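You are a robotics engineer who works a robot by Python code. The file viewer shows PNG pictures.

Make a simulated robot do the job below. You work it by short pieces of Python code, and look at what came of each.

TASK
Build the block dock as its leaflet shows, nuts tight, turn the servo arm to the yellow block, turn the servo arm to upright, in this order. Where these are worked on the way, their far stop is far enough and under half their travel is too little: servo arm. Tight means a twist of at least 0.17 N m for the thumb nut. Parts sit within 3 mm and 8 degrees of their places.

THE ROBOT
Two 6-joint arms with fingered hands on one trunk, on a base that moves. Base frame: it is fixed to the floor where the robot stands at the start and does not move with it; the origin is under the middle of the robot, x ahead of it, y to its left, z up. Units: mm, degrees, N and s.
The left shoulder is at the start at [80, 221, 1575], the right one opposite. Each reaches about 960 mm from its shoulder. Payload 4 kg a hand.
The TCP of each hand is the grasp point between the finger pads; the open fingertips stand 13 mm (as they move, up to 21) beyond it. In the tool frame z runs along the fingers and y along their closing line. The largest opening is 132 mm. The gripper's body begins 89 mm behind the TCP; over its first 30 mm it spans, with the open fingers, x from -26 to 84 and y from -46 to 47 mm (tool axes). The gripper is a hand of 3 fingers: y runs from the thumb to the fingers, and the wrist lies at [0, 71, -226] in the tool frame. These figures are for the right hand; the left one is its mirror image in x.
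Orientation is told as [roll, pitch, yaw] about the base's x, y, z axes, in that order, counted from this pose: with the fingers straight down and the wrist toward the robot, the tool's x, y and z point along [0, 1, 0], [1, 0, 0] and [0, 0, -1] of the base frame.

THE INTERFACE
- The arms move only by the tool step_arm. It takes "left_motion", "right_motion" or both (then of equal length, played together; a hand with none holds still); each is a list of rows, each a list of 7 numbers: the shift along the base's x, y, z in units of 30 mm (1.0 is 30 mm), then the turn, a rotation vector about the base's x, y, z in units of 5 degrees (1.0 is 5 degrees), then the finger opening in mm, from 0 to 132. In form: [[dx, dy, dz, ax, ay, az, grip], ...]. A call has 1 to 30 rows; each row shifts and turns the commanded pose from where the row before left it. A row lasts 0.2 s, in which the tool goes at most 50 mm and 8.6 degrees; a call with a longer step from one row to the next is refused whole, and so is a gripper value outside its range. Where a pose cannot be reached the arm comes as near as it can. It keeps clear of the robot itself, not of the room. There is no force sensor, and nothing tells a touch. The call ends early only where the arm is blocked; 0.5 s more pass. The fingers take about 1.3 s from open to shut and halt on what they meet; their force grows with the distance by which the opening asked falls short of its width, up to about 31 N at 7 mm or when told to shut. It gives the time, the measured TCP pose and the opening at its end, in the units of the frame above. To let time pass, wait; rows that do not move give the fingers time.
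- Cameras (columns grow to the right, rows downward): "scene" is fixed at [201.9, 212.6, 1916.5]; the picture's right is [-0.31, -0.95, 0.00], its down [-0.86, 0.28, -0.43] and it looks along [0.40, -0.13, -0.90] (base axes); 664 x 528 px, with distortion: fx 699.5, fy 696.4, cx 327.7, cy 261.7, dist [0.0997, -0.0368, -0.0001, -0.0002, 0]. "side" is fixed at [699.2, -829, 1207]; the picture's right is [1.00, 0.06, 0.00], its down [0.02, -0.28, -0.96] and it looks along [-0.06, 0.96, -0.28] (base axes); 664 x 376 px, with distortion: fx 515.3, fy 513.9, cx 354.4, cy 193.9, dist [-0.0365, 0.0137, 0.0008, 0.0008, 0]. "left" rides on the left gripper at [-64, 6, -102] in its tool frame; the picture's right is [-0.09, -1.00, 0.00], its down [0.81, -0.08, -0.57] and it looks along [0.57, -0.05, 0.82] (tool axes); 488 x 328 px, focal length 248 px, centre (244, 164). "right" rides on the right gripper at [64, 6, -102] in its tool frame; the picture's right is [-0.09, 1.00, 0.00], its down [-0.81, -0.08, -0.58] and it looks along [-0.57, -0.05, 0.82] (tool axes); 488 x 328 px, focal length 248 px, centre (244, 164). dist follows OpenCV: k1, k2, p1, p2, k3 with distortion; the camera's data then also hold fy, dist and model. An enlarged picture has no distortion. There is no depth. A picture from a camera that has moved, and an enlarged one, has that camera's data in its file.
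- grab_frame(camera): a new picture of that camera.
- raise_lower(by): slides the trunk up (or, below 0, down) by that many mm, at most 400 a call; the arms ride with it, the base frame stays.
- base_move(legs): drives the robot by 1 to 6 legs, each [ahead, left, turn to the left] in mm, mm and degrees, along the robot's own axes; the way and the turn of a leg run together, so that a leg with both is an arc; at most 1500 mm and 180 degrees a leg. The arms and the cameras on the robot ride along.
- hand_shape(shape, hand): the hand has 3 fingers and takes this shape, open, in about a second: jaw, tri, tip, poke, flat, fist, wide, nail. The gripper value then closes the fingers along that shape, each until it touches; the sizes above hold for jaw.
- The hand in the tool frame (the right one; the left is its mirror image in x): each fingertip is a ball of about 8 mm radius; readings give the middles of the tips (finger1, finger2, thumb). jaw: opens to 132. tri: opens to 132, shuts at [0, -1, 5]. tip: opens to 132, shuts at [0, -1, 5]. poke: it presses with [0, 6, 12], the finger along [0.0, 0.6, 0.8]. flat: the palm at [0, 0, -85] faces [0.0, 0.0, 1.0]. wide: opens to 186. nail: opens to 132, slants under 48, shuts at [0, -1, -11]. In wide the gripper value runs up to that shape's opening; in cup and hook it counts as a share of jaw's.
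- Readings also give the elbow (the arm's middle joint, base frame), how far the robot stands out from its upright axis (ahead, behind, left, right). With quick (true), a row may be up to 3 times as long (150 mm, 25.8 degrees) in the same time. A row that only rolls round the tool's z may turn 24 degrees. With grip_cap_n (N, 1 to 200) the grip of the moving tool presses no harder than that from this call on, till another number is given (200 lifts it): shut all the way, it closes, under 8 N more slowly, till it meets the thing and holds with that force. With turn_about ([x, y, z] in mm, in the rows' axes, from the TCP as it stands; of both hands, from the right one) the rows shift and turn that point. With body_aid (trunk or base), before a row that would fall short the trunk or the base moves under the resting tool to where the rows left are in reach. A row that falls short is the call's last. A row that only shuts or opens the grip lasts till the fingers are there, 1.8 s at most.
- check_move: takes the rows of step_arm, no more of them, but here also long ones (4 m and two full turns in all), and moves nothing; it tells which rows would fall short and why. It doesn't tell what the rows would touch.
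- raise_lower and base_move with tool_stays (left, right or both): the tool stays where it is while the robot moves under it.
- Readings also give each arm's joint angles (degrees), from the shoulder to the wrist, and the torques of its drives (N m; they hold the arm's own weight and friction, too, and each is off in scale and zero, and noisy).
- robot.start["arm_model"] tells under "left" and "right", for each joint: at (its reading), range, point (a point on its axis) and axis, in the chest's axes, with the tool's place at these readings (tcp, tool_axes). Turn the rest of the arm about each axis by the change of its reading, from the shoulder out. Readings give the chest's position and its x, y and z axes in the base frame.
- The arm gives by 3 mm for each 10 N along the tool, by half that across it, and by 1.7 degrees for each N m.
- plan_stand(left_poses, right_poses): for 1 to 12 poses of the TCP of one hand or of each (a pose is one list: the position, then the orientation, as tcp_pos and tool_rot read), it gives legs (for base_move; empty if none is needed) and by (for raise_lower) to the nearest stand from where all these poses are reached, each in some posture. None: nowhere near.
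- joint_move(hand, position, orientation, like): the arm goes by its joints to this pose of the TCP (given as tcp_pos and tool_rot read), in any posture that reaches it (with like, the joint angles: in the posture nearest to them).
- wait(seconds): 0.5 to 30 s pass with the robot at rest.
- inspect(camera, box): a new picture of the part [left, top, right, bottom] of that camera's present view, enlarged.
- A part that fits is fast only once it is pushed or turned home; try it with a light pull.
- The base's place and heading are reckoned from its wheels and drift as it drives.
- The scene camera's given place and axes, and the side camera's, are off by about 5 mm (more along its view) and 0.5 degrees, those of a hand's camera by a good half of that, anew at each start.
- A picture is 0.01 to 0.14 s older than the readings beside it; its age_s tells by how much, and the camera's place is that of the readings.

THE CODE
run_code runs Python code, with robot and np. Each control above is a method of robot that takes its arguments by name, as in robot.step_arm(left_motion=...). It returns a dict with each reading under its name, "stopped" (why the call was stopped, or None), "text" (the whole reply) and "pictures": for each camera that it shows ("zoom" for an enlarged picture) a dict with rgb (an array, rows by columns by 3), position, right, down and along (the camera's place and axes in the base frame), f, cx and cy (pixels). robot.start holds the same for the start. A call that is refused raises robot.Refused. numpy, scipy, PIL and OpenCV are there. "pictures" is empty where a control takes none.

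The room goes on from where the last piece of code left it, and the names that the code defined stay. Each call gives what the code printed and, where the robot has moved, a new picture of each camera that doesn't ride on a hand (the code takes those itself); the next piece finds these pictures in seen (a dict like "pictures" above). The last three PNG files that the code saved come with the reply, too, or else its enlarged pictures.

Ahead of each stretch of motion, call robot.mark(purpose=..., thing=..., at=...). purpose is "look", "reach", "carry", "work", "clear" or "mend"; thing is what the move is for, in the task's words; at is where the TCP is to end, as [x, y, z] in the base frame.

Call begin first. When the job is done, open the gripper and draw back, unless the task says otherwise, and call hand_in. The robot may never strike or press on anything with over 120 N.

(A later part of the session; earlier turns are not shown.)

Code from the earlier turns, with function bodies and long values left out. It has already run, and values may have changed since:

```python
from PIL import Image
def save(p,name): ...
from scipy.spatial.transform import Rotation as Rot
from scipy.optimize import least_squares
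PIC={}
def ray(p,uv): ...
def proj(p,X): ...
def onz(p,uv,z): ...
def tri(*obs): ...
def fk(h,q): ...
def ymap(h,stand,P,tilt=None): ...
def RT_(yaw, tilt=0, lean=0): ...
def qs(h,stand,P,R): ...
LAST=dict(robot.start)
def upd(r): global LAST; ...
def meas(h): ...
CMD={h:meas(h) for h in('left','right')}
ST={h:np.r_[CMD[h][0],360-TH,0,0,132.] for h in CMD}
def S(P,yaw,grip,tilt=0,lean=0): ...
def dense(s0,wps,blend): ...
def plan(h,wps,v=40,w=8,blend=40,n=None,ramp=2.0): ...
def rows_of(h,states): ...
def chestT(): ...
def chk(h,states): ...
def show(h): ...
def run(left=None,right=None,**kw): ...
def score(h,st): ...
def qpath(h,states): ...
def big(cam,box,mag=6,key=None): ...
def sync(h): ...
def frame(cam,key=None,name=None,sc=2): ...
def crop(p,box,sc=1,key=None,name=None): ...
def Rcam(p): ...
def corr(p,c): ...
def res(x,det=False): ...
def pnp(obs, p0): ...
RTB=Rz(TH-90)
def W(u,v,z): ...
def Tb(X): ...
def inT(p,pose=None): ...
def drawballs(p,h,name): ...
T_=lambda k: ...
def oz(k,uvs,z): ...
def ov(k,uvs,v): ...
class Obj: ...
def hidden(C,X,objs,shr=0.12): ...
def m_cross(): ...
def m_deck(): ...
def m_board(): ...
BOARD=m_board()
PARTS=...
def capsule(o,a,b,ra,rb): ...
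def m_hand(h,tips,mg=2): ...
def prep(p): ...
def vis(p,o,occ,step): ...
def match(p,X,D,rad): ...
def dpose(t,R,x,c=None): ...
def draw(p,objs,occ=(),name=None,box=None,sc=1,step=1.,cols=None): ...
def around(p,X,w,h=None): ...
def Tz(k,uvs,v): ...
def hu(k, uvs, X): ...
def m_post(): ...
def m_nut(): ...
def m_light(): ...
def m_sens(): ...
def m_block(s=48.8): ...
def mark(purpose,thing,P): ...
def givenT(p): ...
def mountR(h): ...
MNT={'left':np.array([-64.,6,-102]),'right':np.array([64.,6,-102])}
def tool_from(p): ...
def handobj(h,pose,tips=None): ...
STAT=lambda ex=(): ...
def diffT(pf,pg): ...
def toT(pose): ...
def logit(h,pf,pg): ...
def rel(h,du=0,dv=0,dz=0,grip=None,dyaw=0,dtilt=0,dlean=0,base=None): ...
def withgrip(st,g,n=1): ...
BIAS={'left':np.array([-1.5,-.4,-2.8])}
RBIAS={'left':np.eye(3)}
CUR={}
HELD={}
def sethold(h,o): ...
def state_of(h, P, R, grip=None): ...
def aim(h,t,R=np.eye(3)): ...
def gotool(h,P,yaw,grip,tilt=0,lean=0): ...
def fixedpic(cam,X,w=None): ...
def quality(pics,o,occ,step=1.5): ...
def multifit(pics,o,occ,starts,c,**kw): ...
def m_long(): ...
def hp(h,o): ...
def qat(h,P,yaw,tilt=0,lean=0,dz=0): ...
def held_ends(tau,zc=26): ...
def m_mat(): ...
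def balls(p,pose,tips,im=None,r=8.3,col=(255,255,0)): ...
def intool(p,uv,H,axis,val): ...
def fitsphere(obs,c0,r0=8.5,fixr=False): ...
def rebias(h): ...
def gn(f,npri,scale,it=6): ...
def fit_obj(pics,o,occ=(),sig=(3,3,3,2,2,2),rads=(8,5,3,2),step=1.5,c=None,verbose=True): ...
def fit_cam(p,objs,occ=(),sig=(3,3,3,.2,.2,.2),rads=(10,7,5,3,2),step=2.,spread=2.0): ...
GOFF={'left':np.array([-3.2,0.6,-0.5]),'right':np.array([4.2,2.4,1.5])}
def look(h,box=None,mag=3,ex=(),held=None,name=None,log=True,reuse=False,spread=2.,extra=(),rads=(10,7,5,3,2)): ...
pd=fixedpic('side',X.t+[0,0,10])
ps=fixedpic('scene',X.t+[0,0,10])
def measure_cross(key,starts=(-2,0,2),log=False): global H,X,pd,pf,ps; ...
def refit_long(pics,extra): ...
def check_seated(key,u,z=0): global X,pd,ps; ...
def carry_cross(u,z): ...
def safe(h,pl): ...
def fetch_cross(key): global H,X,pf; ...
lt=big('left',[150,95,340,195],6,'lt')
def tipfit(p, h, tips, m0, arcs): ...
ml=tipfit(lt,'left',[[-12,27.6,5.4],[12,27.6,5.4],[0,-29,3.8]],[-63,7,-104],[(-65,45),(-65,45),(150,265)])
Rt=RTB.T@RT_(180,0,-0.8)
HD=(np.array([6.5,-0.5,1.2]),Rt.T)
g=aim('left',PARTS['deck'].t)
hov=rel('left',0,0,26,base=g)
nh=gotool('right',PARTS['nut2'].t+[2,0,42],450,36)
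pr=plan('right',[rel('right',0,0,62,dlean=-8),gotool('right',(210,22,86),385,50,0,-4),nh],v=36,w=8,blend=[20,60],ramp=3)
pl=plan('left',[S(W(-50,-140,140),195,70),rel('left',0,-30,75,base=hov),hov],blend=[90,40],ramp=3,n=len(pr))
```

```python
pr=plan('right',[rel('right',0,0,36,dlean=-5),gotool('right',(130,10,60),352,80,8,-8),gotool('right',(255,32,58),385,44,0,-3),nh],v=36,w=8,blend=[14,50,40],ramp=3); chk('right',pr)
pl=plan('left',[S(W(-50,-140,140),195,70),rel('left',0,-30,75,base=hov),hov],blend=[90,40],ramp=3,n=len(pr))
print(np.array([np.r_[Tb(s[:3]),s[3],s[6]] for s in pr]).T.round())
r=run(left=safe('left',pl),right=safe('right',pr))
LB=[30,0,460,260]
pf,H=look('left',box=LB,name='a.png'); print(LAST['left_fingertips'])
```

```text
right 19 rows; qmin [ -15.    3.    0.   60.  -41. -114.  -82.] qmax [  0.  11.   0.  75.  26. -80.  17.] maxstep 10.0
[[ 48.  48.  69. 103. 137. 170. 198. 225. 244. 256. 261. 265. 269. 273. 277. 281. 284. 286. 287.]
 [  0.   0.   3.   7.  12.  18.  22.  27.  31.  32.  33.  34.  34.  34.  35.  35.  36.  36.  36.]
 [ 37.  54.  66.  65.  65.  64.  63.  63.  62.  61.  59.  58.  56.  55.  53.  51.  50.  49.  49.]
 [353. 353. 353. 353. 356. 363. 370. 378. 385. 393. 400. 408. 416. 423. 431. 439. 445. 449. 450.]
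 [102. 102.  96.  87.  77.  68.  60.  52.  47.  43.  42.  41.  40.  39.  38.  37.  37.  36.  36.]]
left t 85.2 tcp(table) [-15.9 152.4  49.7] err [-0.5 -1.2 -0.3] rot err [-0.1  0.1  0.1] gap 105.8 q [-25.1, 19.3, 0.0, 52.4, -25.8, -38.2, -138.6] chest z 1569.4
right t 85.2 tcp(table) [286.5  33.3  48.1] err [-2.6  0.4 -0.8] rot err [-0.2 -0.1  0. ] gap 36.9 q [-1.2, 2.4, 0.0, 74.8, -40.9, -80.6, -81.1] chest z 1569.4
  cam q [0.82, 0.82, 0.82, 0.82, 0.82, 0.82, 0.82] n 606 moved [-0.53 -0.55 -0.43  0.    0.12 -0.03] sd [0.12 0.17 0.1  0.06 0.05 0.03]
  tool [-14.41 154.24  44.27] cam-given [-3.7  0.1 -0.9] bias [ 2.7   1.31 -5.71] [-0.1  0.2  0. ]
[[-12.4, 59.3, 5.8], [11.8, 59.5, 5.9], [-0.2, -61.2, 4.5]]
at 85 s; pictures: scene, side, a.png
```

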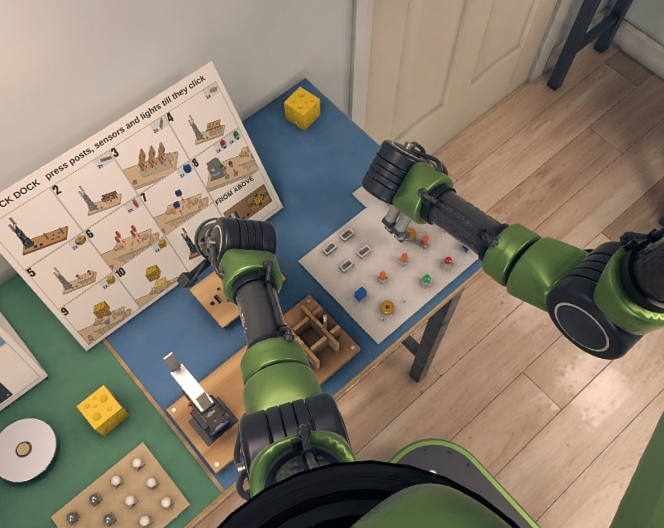

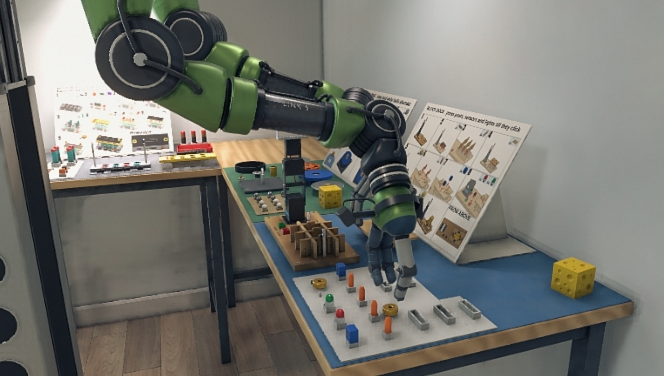

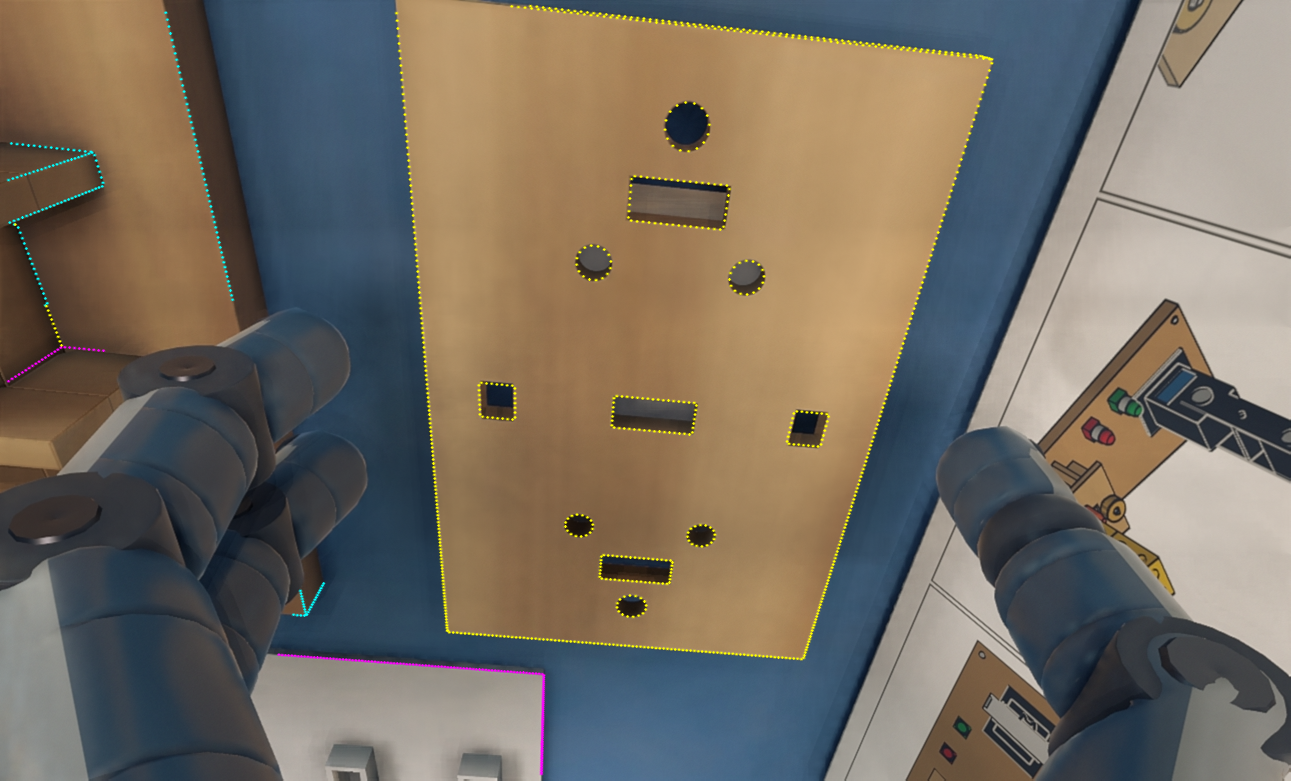

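```python
GOFF['left']=np.array([-3.5,0.3,-0.7])
g=aim('left',PARTS['deck'].t); g[6]=104
r=run(left=plan('left',[g],v=12))
pf,H=look('left',box=LB,name='a.png'); tp=np.array(LAST['left_fingertips']); print('tips rel. deck top',H.t+tp@H.R.T-PARTS['deck'].t)
```

```text
left t 87.4 tcp(table) [-17.5 153.7  21.8] err [ 0.3  0.3 -1.3] rot err [-0.2  0.1  0.1] gap 105.8 q [-25.1, 23.1, 0.0, 41.3, -30.8, -31.6, -132.5] chest z 1569.4
  cam q [0.86, 0.86, 0.86, 0.86, 0.86, 0.86, 0.86] n 516 moved [0.46 0.33 0.86 0.14 0.09 0.03] sd [0.07 0.15 0.08 0.06 0.04 0.03]
  tool [-14.06 156.22  16.5 ] cam-given [-3.   0.6  0.2] bias [ 3.14  2.9  -6.58] [ 0.   0.2 -0.1]
tips rel. deck top [[-18.5 -58.2  -4.7]
 [  5.7 -58.5  -4.8]
 [ -6.2  62.2  -4.9]]
at 87 s; pictures: scene, side, a.png
```

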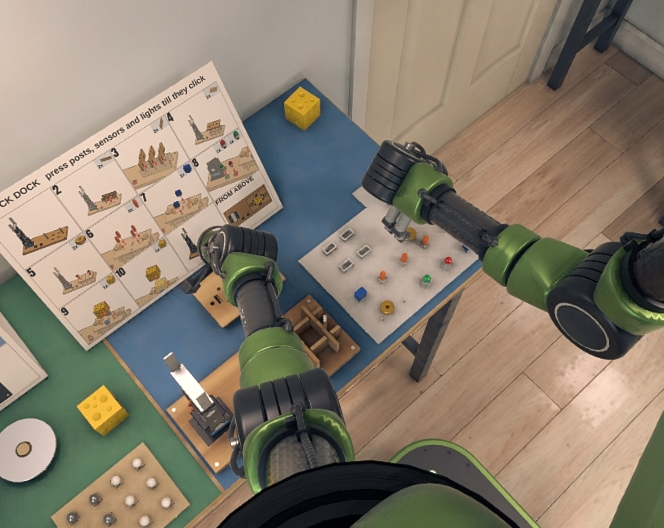

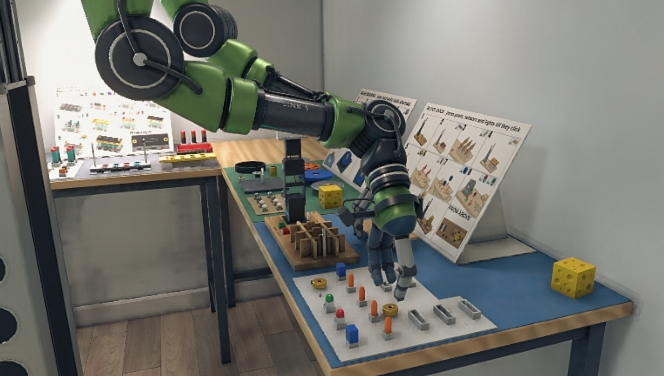

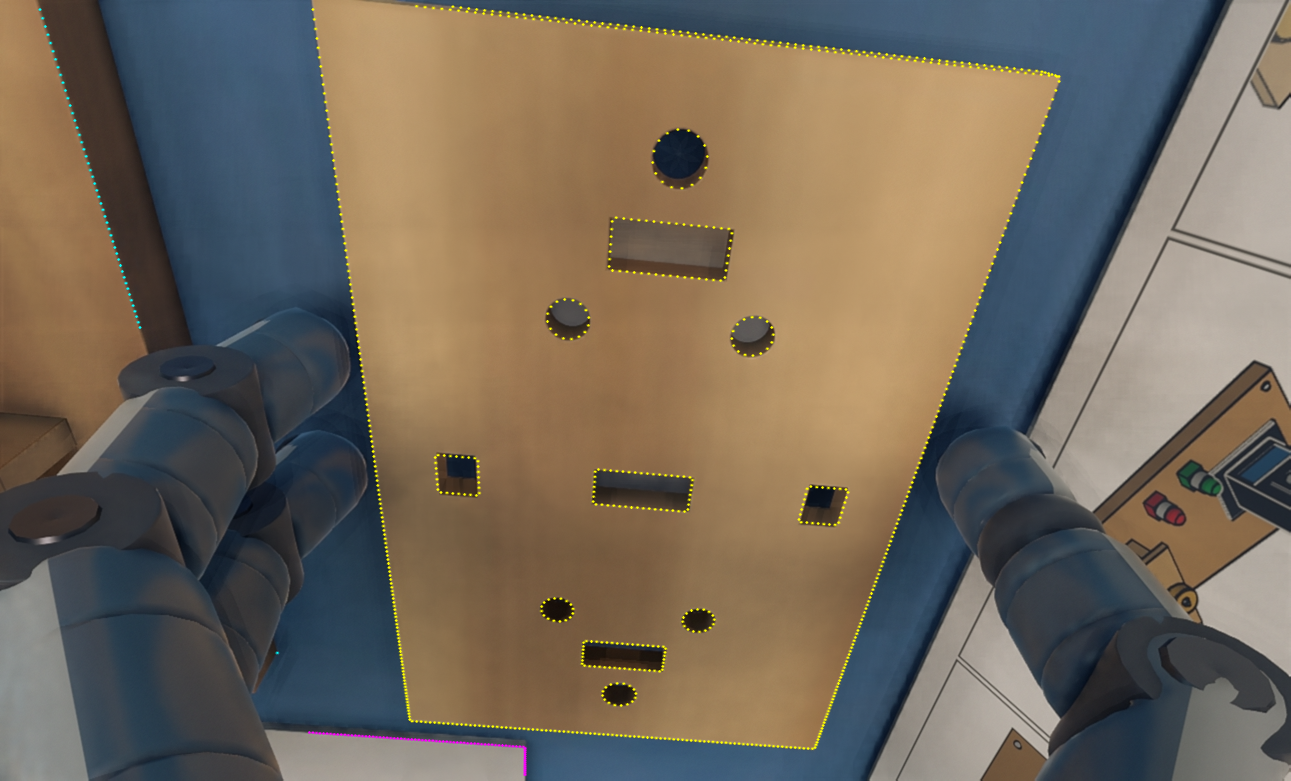

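```python
s=rel('left',0,-1.2,1.0,grip=99)
r=run(left=withgrip(np.array([s]),0),grip_cap_n=20); print(LAST['left_fingertips'])
DK=PARTS['deck'].at(PARTS['deck'].t)
def measure_deck(fixed=False,starts=((0,0,0,0,0,0),)):
    global DK,pf,H,pd,ps
    pf,H=look('left',box=LB,ex=('deck',),held=DK,log=False); DK=hp('left',DK); pics=[pf]
    if fixed: pd=fixedpic('side',DK.t); ps=fixedpic('scene',DK.t); pics+=[pd]
    occ=[H,BOARD]+[o for k,o in PARTS.items() if k[0] in 'ABx']
    DK=multifit(pics,DK,occ,starts,(0,0,0),sig=(2,2,2,2,2,2),rads=(10,6,4,3,2)); sethold('left',DK)
    draw(pf,[DK]+STAT(('deck',)),[H],'a.png',step=2)
    if fixed: draw(pd,[DK]+occ[1:],[H],'b.png',sc=1.6,step=2)
p=big('left',LB,3); P,R=toT(CMD['left']); P=P+BIAS['left']; R=RBIAS['left']@R; pf=inT(p,(P+R@MNT['left'],R@mountR('left'))); H=handobj('left',(P,R)); CUR['left']=(pf,H)
DK=multifit([pf],DK,[H],[(0,a,b,0,0,0) for a in(-1.5,0,1.5) for b in(-1,1)],(0,0,0),sig=(2,2,2,2,2,2),rads=(10,6,4,3,2)); sethold('left',DK); draw(pf,[DK],[H],'a.png',step=2)
print('tips rel. deck',(np.array(LAST['left_fingertips'])-HELD['left'][0])@HELD['left'][1])
```

```text
left t 89.0 tcp(table) [-17.  152.   21.8] err [-0.1 -0.2 -2.3] rot err [-0.2  0.1  0.1] gap 85.8 q [-25.1, 22.6, 0.0, 42.2, -30.6, -31.9, -132.8] chest z 1569.4
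[[-12.3, 52.0, 4.9], [12.3, 52.7, 4.5], [-0.5, -51.1, 4.2]]
  q 0.865 [ -6.64 154.31  17.68] [ 0.24  0.4  -0.05]
  q 0.865 [ -6.64 154.31  17.68] [ 0.24  0.4  -0.05]
  q 0.865 [ -6.64 154.31  17.68] [ 0.24  0.4  -0.05]
  in hand [ 7.42  0.69 -0.17]
tips rel. deck [[-19.7 -51.4  -4.4]
 [  4.9 -52.1  -3.8]
 [ -7.8  51.7  -5.3]]
at 89 s; pictures: scene, side, a.png
```

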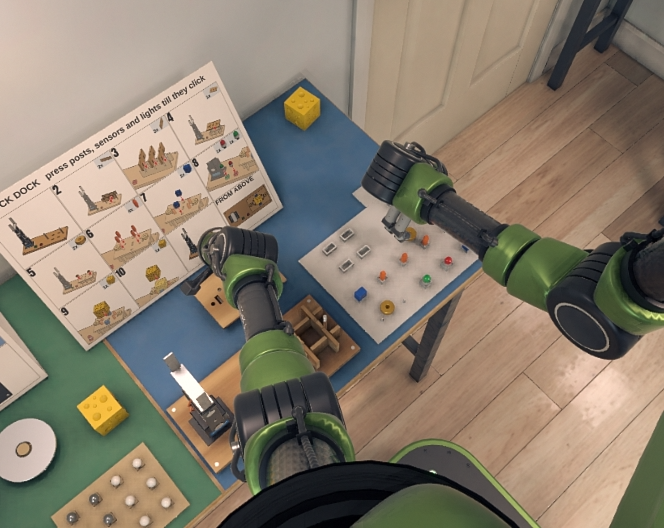

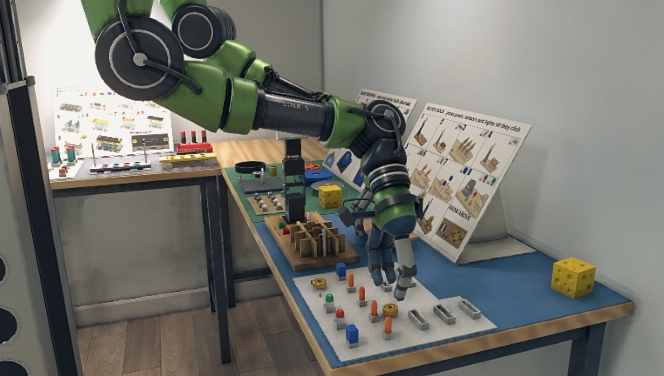

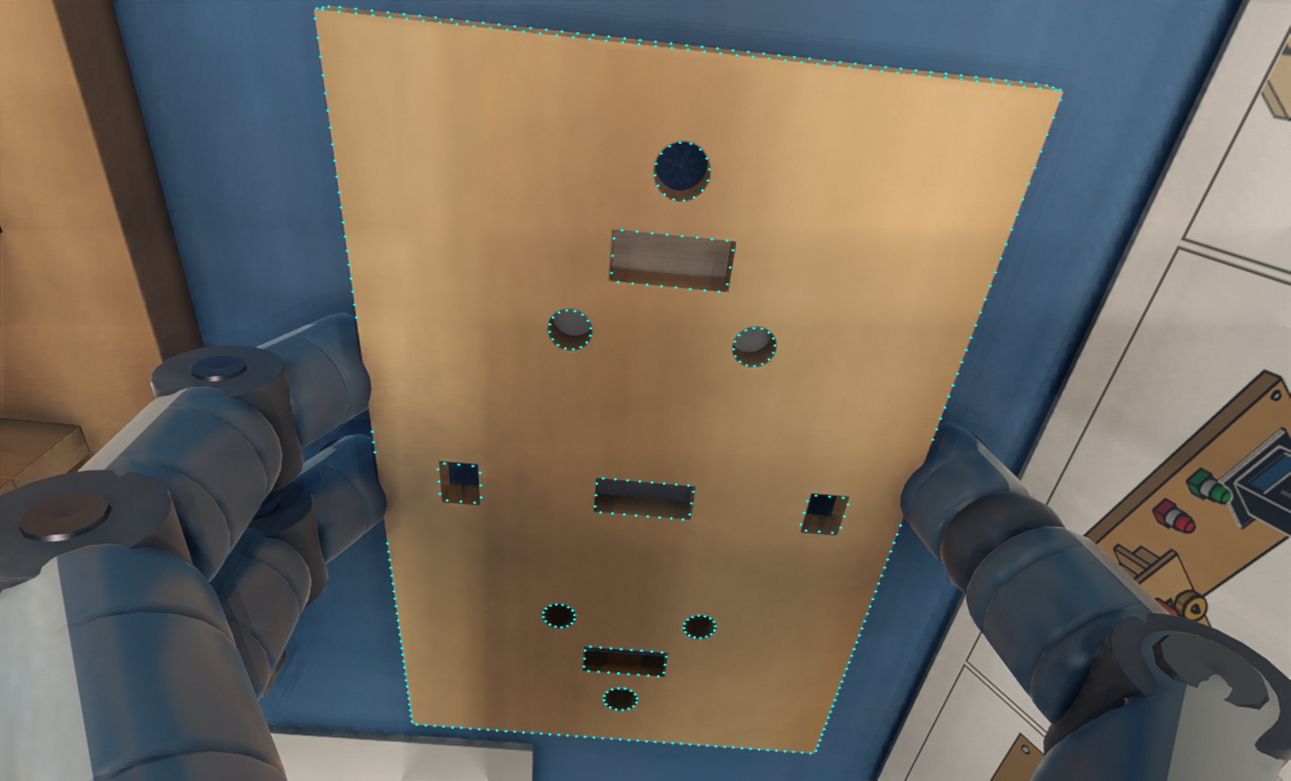

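```python
BIAS['left']=np.array([2.6,1.6,-6.0])
hov=aim('left',(0,0,69))
pl=plan('left',[rel('left',0,0,30),rel('left',0,85,12,base=hov),rel('left',0,5,10,base=hov),hov],v=24,blend=[18,40,8],ramp=3); chk('left',pl)
print(np.array([Tb(s[:3]) for s in pl]).T.round())
mark('carry','deck',aim('left',(0,0,42))[:3]); r=run(left=safe('left',pl)); print(LAST['left_fingertips'])
measure_deck(True,[(0,0,b,0,a,0) for a in(-2,0,2) for b in(-1,1)])
```

```text
left 11 rows; qmin [ -37.   -4.    0.   45.  -29.  -54. -140.] qmax [ -25.   22.    0.   87.  -24.  -34. -131.] maxstep 8.0
[[-17. -17. -16. -14. -12. -11. -10. -10. -10. -10. -10.]
 [152. 152. 143. 123. 101.  78.  54.  30.  10.   1.  -1.]
 [ 28.  40.  57.  68.  78.  83.  86.  85.  85.  78.  75.]]
left t 91.7 tcp(table) [-9.  -1.6 72.9] err [-0.7 -1.1 -1.9] rot err [-0.1 -0.1  0. ] gap 85.4 q [-37.0, -4.0, 0.0, 86.2, -28.3, -52.7, -130.7] chest z 1570.2
[[-12.3, 52.0, 4.9], [12.3, 52.7, 4.5], [-0.5, -51.1, 4.2]]
  cam q [0.67, 0.67, 0.67, 0.67, 0.66, 0.63, 0.61] n 256 moved [-0.44 -0.29 -0.56  0.2   0.16 -0.01] sd [0.32 0.32 0.47 0.1  0.11 0.05]
  tool [-7.84  0.64 67.42] cam-given [-3.9  0.  -1.3] bias [ 2.18  1.55 -7.34] [ 0.1  0.2 -0.1]
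  q 0.777 [-0.42  0.14 67.88] [-0.04 -0.01  0.05]
  q 0.777 [-0.42  0.14 67.88] [-0.04 -0.01  0.05]
  q 0.777 [-0.42  0.14 67.88] [-0.04 -0.01  0.05]
  in hand [ 7.43  0.51 -0.4 ]
at 92 s; pictures: scene, side, a.png, b.png
```

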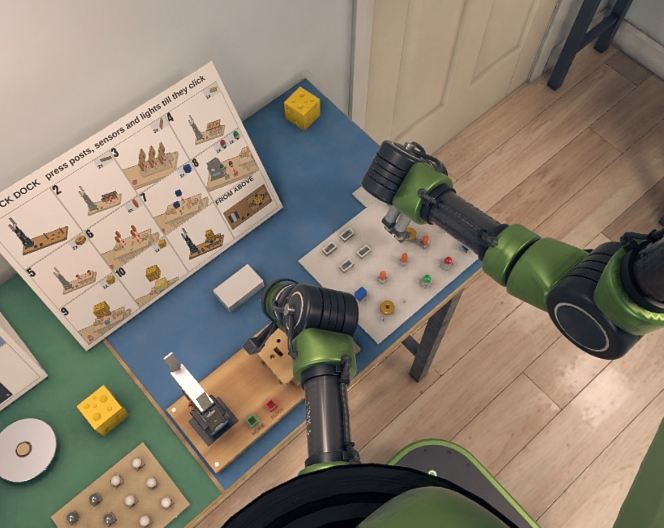

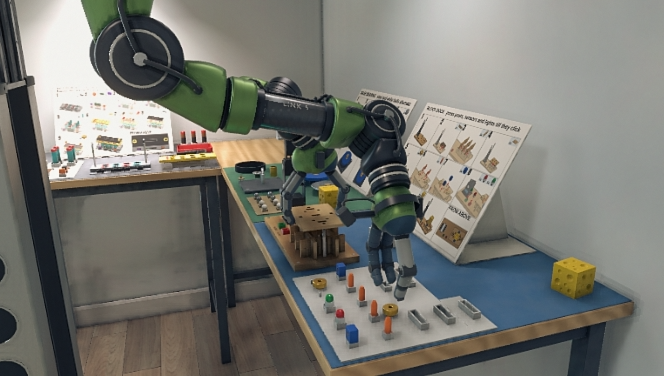

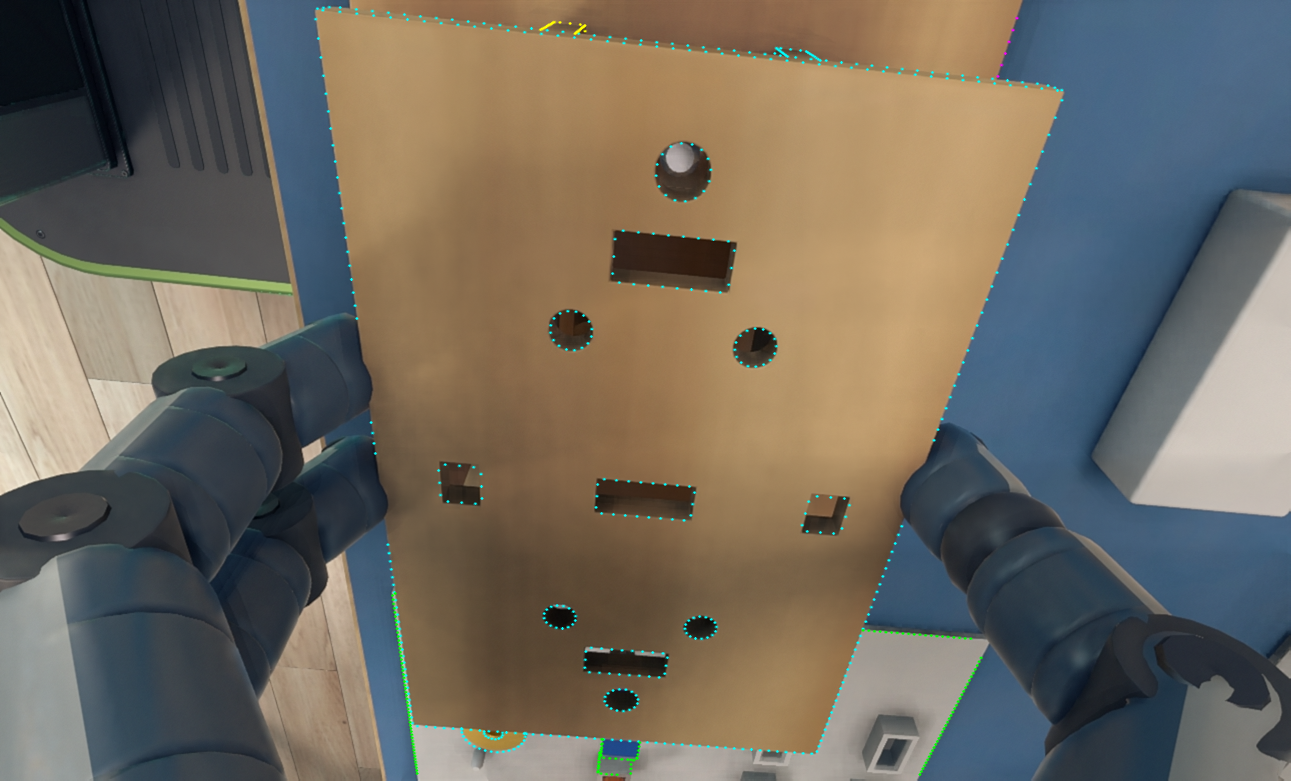

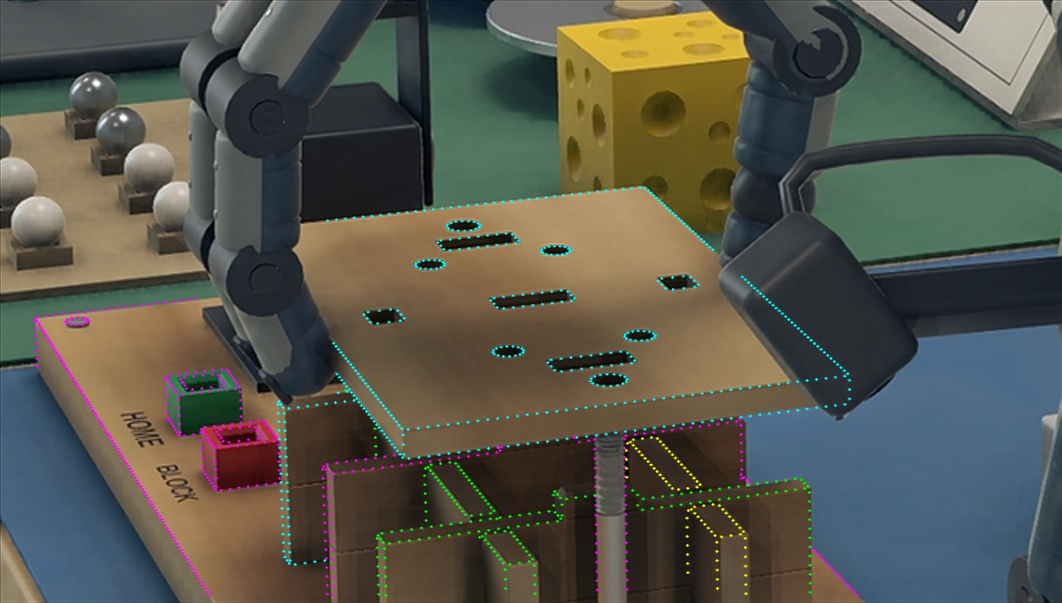

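```python
print(proj(pf,np.array([-54,-0.1,58.])))
r=run(left=plan('left',[aim('left',(0,0,66.5)),aim('left',(0,0,51))],v=4,w=2,blend=0.7))
measure_deck(True,[(0,0,b,0,a,0) for a in(-2,0,2) for b in(-1,1)])
```

```text
[679.7 159.8]
left t 93.5 tcp(table) [-8.9 -0.8 57.3] err [ 0.2 -0.7 -0.6] rot err [-0.2  0.1  0.1] gap 85.4 q [-37.0, -3.3, 0.0, 82.6, -29.3, -50.2, -129.0] chest z 1570.2
  cam q [0.7, 0.7, 0.7, 0.68, 0.67, 0.65, 0.58] n 263 moved [-0.4   0.15  0.08  0.12  0.11  0.04] sd [0.18 0.16 0.28 0.06 0.07 0.04]
  tool [-7.03  0.73 51.81] cam-given [-3.9  0.5 -0.6] bias [ 2.57  1.77 -6.08] [-0.1  0.2  0. ]
  q 0.812 [ 0.4   0.2  52.22] [-0.12 -0.05  0.06]
  q 0.812 [ 0.4   0.2  52.22] [-0.12 -0.05  0.06]
  q 0.812 [ 0.4   0.2  52.22] [-0.12 -0.05  0.06]
  in hand [ 7.43  0.53 -0.34]
at 93 s; pictures: scene, side, a.png, b.png
```

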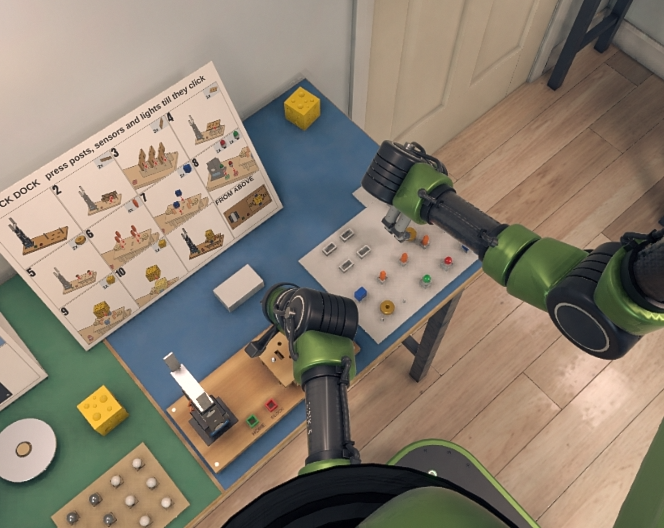

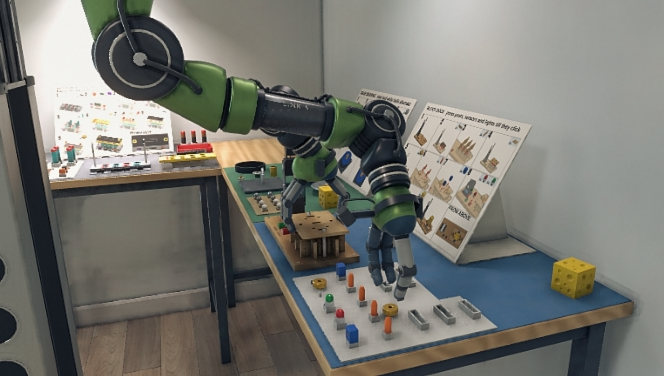

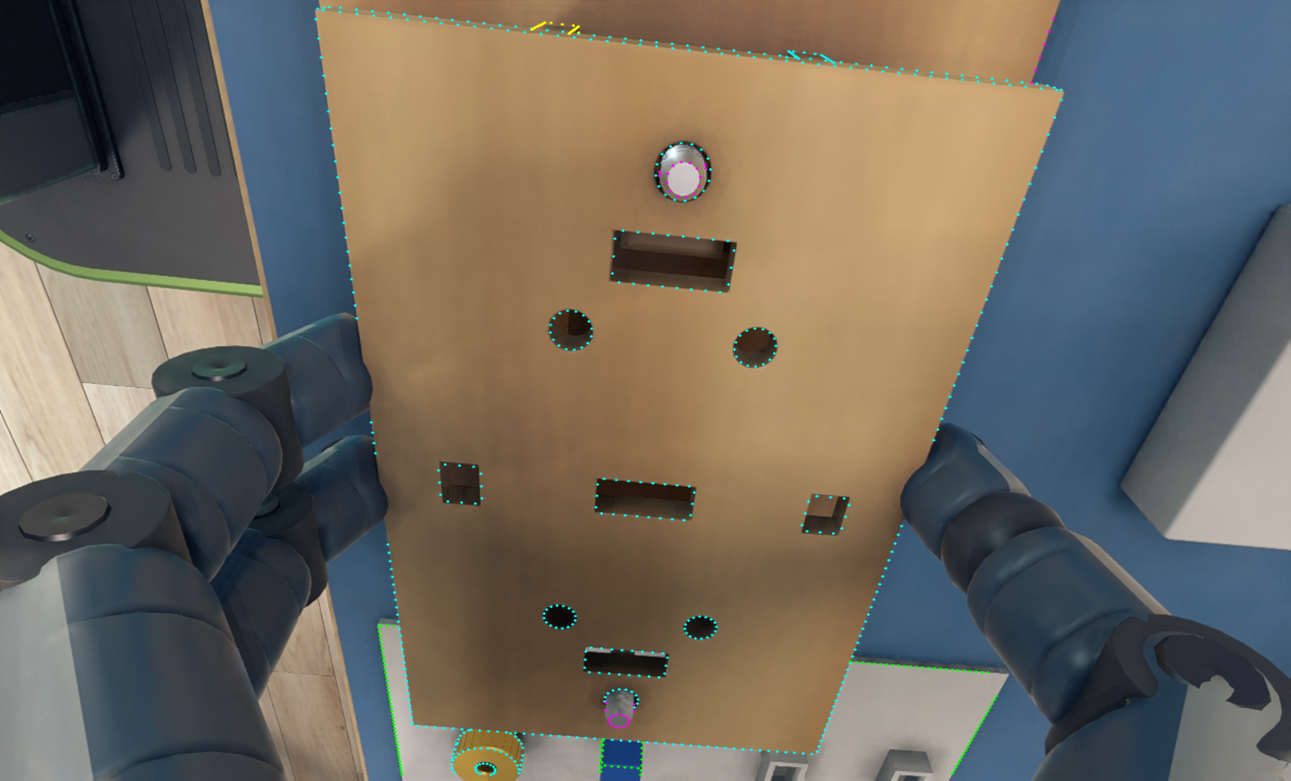

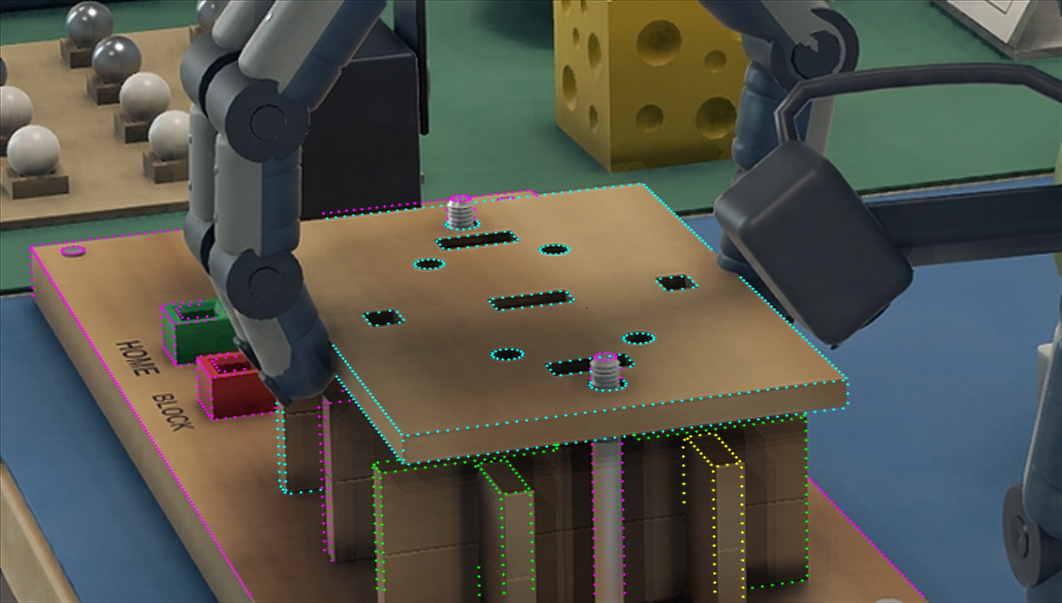

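```python
r=run(left=plan('left',[aim('left',(0.1,0.15,41.2))],v=3,w=2))
measure_deck(True,[(0,0,b,0,a,0) for a in(-2,0,2) for b in(-1,1)])
```

```text
left t 94.9 tcp(table) [-8.8 -1.3 47.1] err [-0.2 -1.1  0.2] rot err [-0.3  0.1  0. ] gap 85.5 q [-37.1, -2.8, 0.0, 80.3, -30.2, -48.7, -127.8] chest z 1570.3
  cam q [0.85, 0.85, 0.85, 0.84, 0.84, 0.84, 0.48] n 210 moved [ 1.09  0.57 -1.29  0.09  0.13 -0.01] sd [0.16 0.13 0.17 0.05 0.05 0.03]
  tool [-7.21  0.44 41.41] cam-given [-2.4  0.9 -2. ] bias [ 2.69  1.52 -5.47] [-0.2  0.2  0.1]
  q 0.813 [ 0.19 -0.15 42.01] [-0.02  0.02  0.07]
  q 0.813 [ 0.19 -0.15 42.01] [-0.02  0.02  0.07]
  q 0.813 [ 0.19 -0.15 42.  ] [-0.02  0.02  0.07]
  in hand [ 7.4   0.6  -0.54]
at 95 s; pictures: scene, side, a.png, b.png
```

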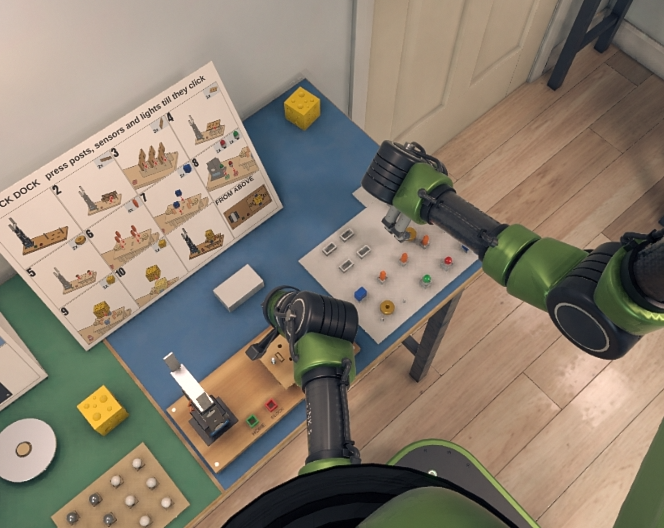

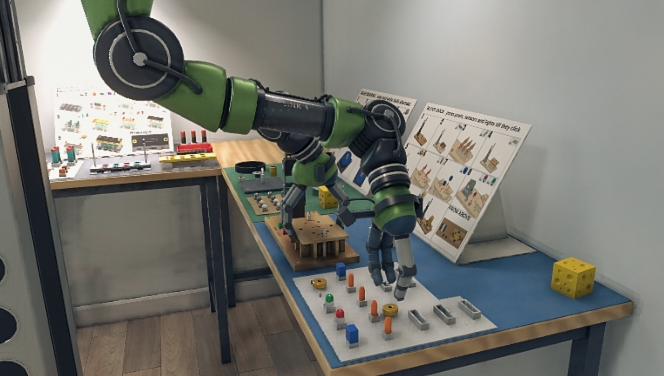

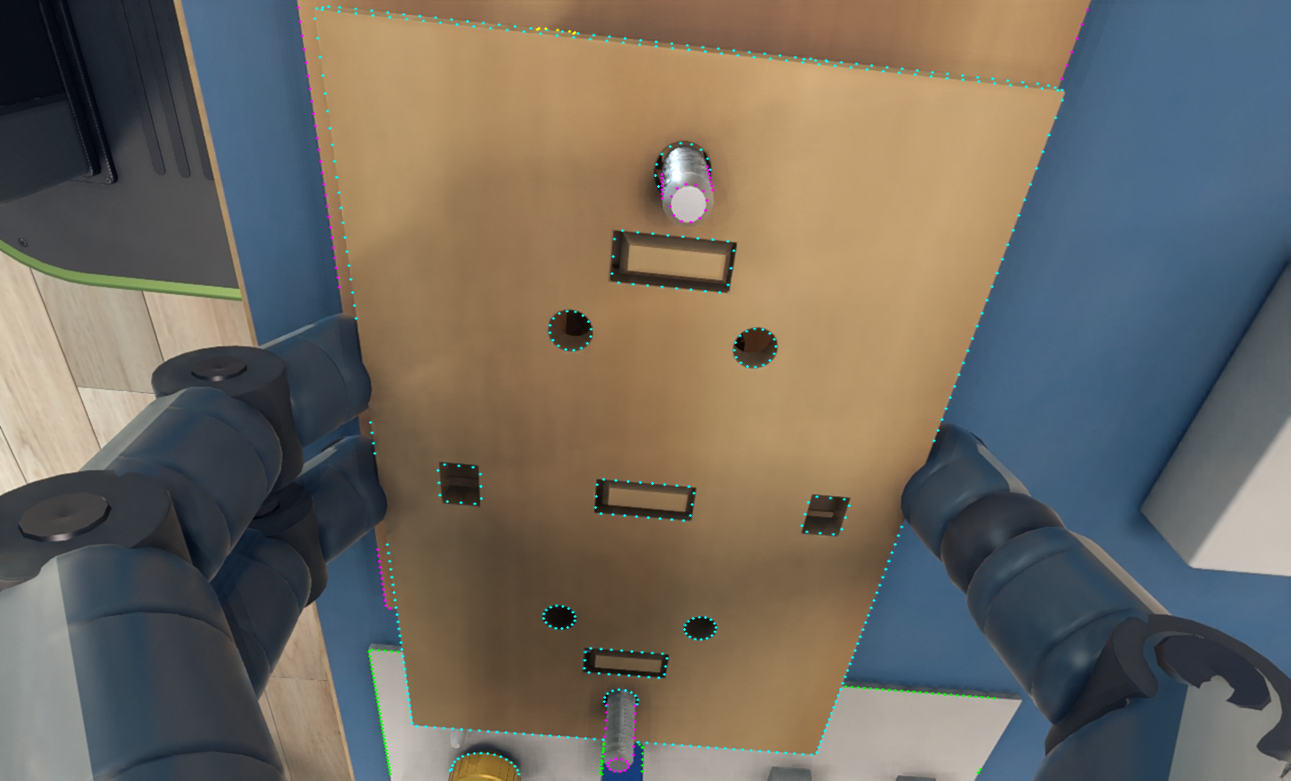

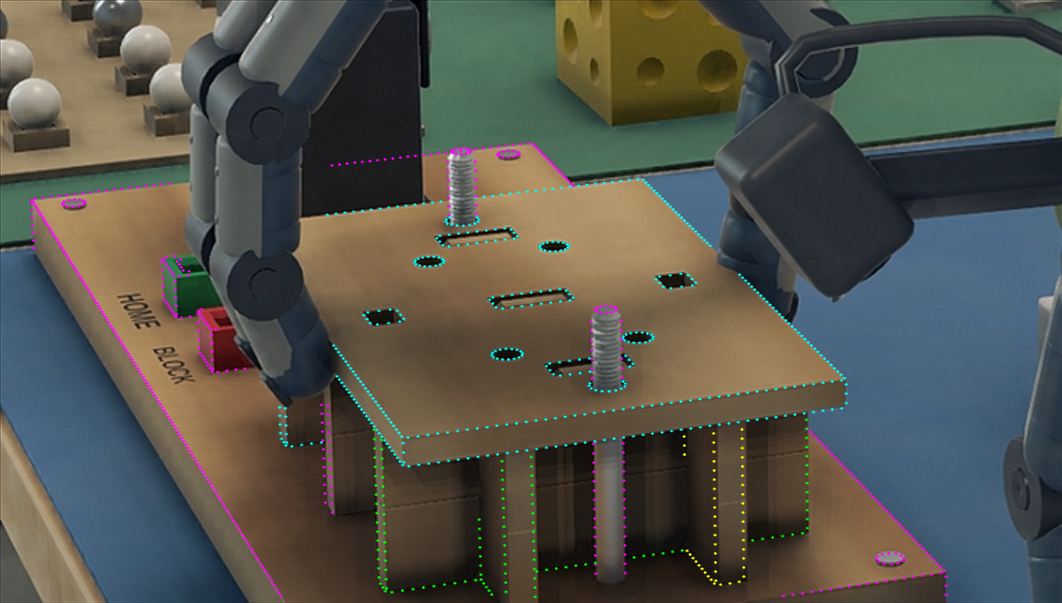

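```python
PARTS['deck']=DK
mark('clear','deck',W(-230,-180,160))
r=run(left=np.array([rel('left',grip=104)]),grip_cap_n=200)
def trunk(by):
    z0=LAST['chest position'][2]; r=upd(robot.raise_lower(by=by)); print(r['stopped'],LAST['chest position'][2]-z0,LAST['trunk travel left (down, up)'])
    for h in('left','right'): ST[h][2]+=by; CMD[h]=(ST[h][:3].copy(),CMD[h][1])
trunk(15)
pl=plan('left',[rel('left',0,0,50),S(W(-50,-140,150),190,60),S(W(-230,-180,160),225,60)],blend=[25,80],ramp=3); chk('left',pl)
BIAS['right']=np.array([2.,-0.2,-4.6])
pr=plan('right',[gotool('right',PARTS['nut2'].t+[2,0,22],450,36)],n=len(pl))
r=run(left=safe('left',pl),right=safe('right',pr))
GOFF['right']=np.array([-0.5,1,1.]); pf,H=look('right',box=[60,0,430,260],spread=3,rads=(14,10,7,5,3,2),name='a.png'); print(LAST['right_fingertips'])
for y in(360,370,380,390,400): print(qat('right',(54,0,77),y),qat('right',(54,0,61),y))
```

```text
left t 96.1 tcp(table) [-10.   -1.3  46. ] err [-0.3  0.1 -0.9] rot err [-0.2  0.2  0. ] gap 103.0 q [-37.0, -2.8, 0.0, 80.2, -30.1, -48.5, -127.8] chest z 1570.2
None 11.799999999999955 [-838.0, 2.0]
left 13 rows; qmin [ -49.  -41.    0.   82.  -39.  -75. -132.] qmax [ -20.   -3.    0.  124.  -28.  -50. -102.] maxstep 8.0
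left t 101.0 tcp(table) [-230.  -180.6  158.2] err [-0.6 -0.  -1.8] rot err [-0.2 -0.   0.2] gap 59.8 q [-20.9, -40.5, 0.0, 123.3, -38.9, -69.4, -103.6] chest z 1582.4
right t 101.0 tcp(table) [286.2  33.6  29.1] err [-2.3  0.7  0.2] rot err [-0.2 -0.1 -0.1] gap 36.9 q [-1.2, 4.8, 0.0, 65.8, -41.8, -75.6, -76.7] chest z 1582.4
  cam q [0.6, 0.6, 0.6, 0.6, 0.37, 0.36, 0.35] n 689 moved [ 1.34 -0.18 -0.17  0.18  0.25 -0.1 ] sd [0.16 0.1  0.12 0.04 0.06 0.03]
  tool [288.47  35.72  23.03] cam-given [0.8 0.8 0.8] bias [ 1.54 -0.15 -5.91] [0.1 0.1 0.1]
[[11.9, 25.6, 4.7], [-12.3, 26.8, 4.8], [-0.5, -28.0, 4.5]]
[ -22.   14.   61.   15. -113.   22.] [ -22.   16.   57.   14. -110.   22.]
[ -23.   15.   60.    9. -115.   14.] [ -23.   16.   56.    9. -111.   13.]
[ -25.   16.   60.    3. -116.    4.] [ -25.   17.   55.    3. -112.    4.]
[ -26.   16.   60.   -3. -116.   -5.] [ -26.   17.   55.   -3. -112.   -4.]
[ -28.   15.   60.   -9. -115.  -14.] [ -28.   16.   56.   -9. -111.  -13.]
at 101 s; pictures: scene, side, a.png
```

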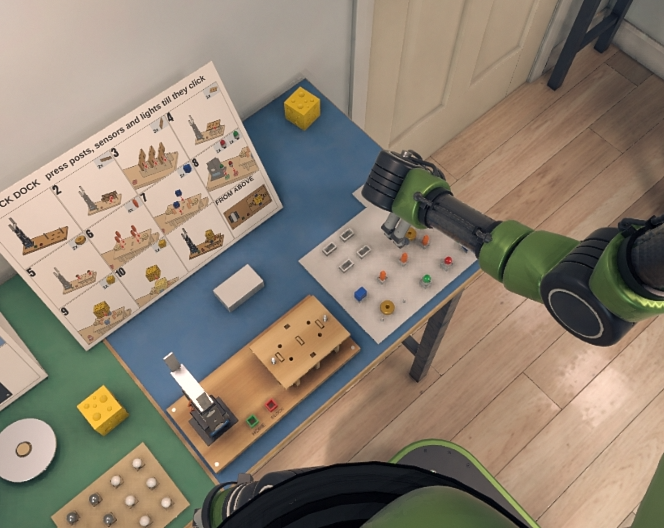

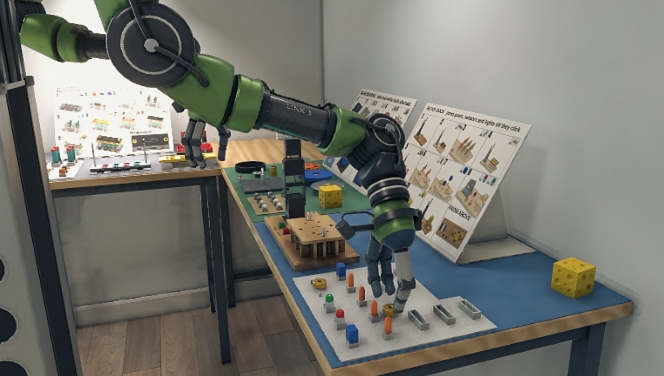

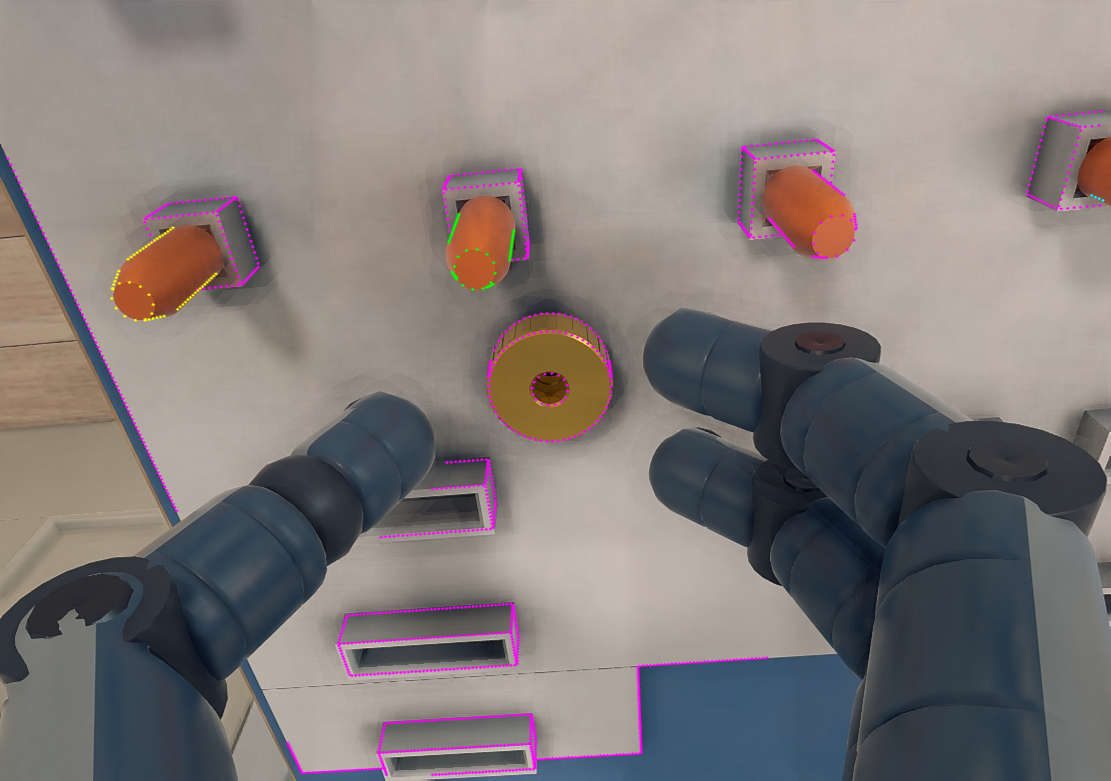

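```python
GOFF['right']=np.array([0.8,0.8,0.8]); NB=[60,0,430,260]
g=gotool('right',PARTS['nut2'].t+[2,0,1.0],450,32); mark('reach','thumb nut',g[:3])
r=run(right=withgrip(plan('right',[g],v=9),0),grip_cap_n=15); print(LAST['right_fingertips'])
N=PARTS['nut2'].at(PARTS['nut2'].t); HELD['right']=(np.array([0,2,1.]),(RTB.T@RT_(450)).T)
def measure_small(key,o,fixed=(),starts=((0,0,0,0,0,0),),sig=(2,2,2,3,3,.01),log=False,c=(0,0,-4),box=None,spread=2.,show=True,extra=()):
    global pf,H,pd,ps
    pf,H=look('right',box=box or NB,ex=(key,),held=o,log=log,spread=spread,extra=extra); o=hp('right',o); pics=[pf]
    if 'side' in fixed: pd=fixedpic('side',o.t+[0,0,-5]); pics.append(pd)
    if 'scene' in fixed: ps=fixedpic('scene',o.t+[0,0,-5]); pics.append(ps)
    occ=[H]+STAT((key,))+list(extra)
    o=multifit(pics,o,occ,starts,c,sig=sig,rads=(10,6,4,3,2),step=1.); sethold('right',o); print('  sd',o.sd)
    if show:
        draw(pf,[o]+STAT((key,)),[H],'a.png',step=1.5)
        if 'side' in fixed: draw(pd,[o]+STAT((key,)),[H],'b.png',box=around(pd,o.t+[0,0,-5],300,240),sc=3,step=1.5)
        if 'scene' in fixed: draw(ps,[o]+STAT((key,)),[H],'c.png',box=around(ps,o.t+[0,0,-5],300,240),sc=3,step=1.5)
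    return o
N=measure_small('nut2',N,('side',))
```

```text
right t 103.9 tcp(table) [286.4  34.2  10.8] err [-1.6  1.   1.5] rot err [-0.2 -0.1 -0.1] gap 17.0 q [-1.2, 6.8, 0.0, 59.7, -42.5, -72.6, -73.8] chest z 1582.4
[[11.6, 17.7, 4.7], [-11.6, 15.1, 3.8], [-0.2, -15.5, 3.4]]
  cam q [0.57, 0.57, 0.57, 0.57, 0.33, 0.32, 0.3] n 416 moved [ 0.82 -1.3   0.86  0.14  0.2   0.05] sd [0.17 0.11 0.14 0.06 0.07 0.04]
  tool [288.25  36.56   3.79] cam-given [ 1.6 -0.5  1.7] bias [ 0.86  0.73 -5.47] [0.  0.1 0.1]
  q 0.655 [285.29  35.07   3.14] [-1.63 -1.51  0.08]
  in hand [1.48 2.97 0.65]
  sd [0.1 0.1 0.2 0.7 1.2 0. ]
at 104 s; pictures: scene, side, a.png, b.png
```

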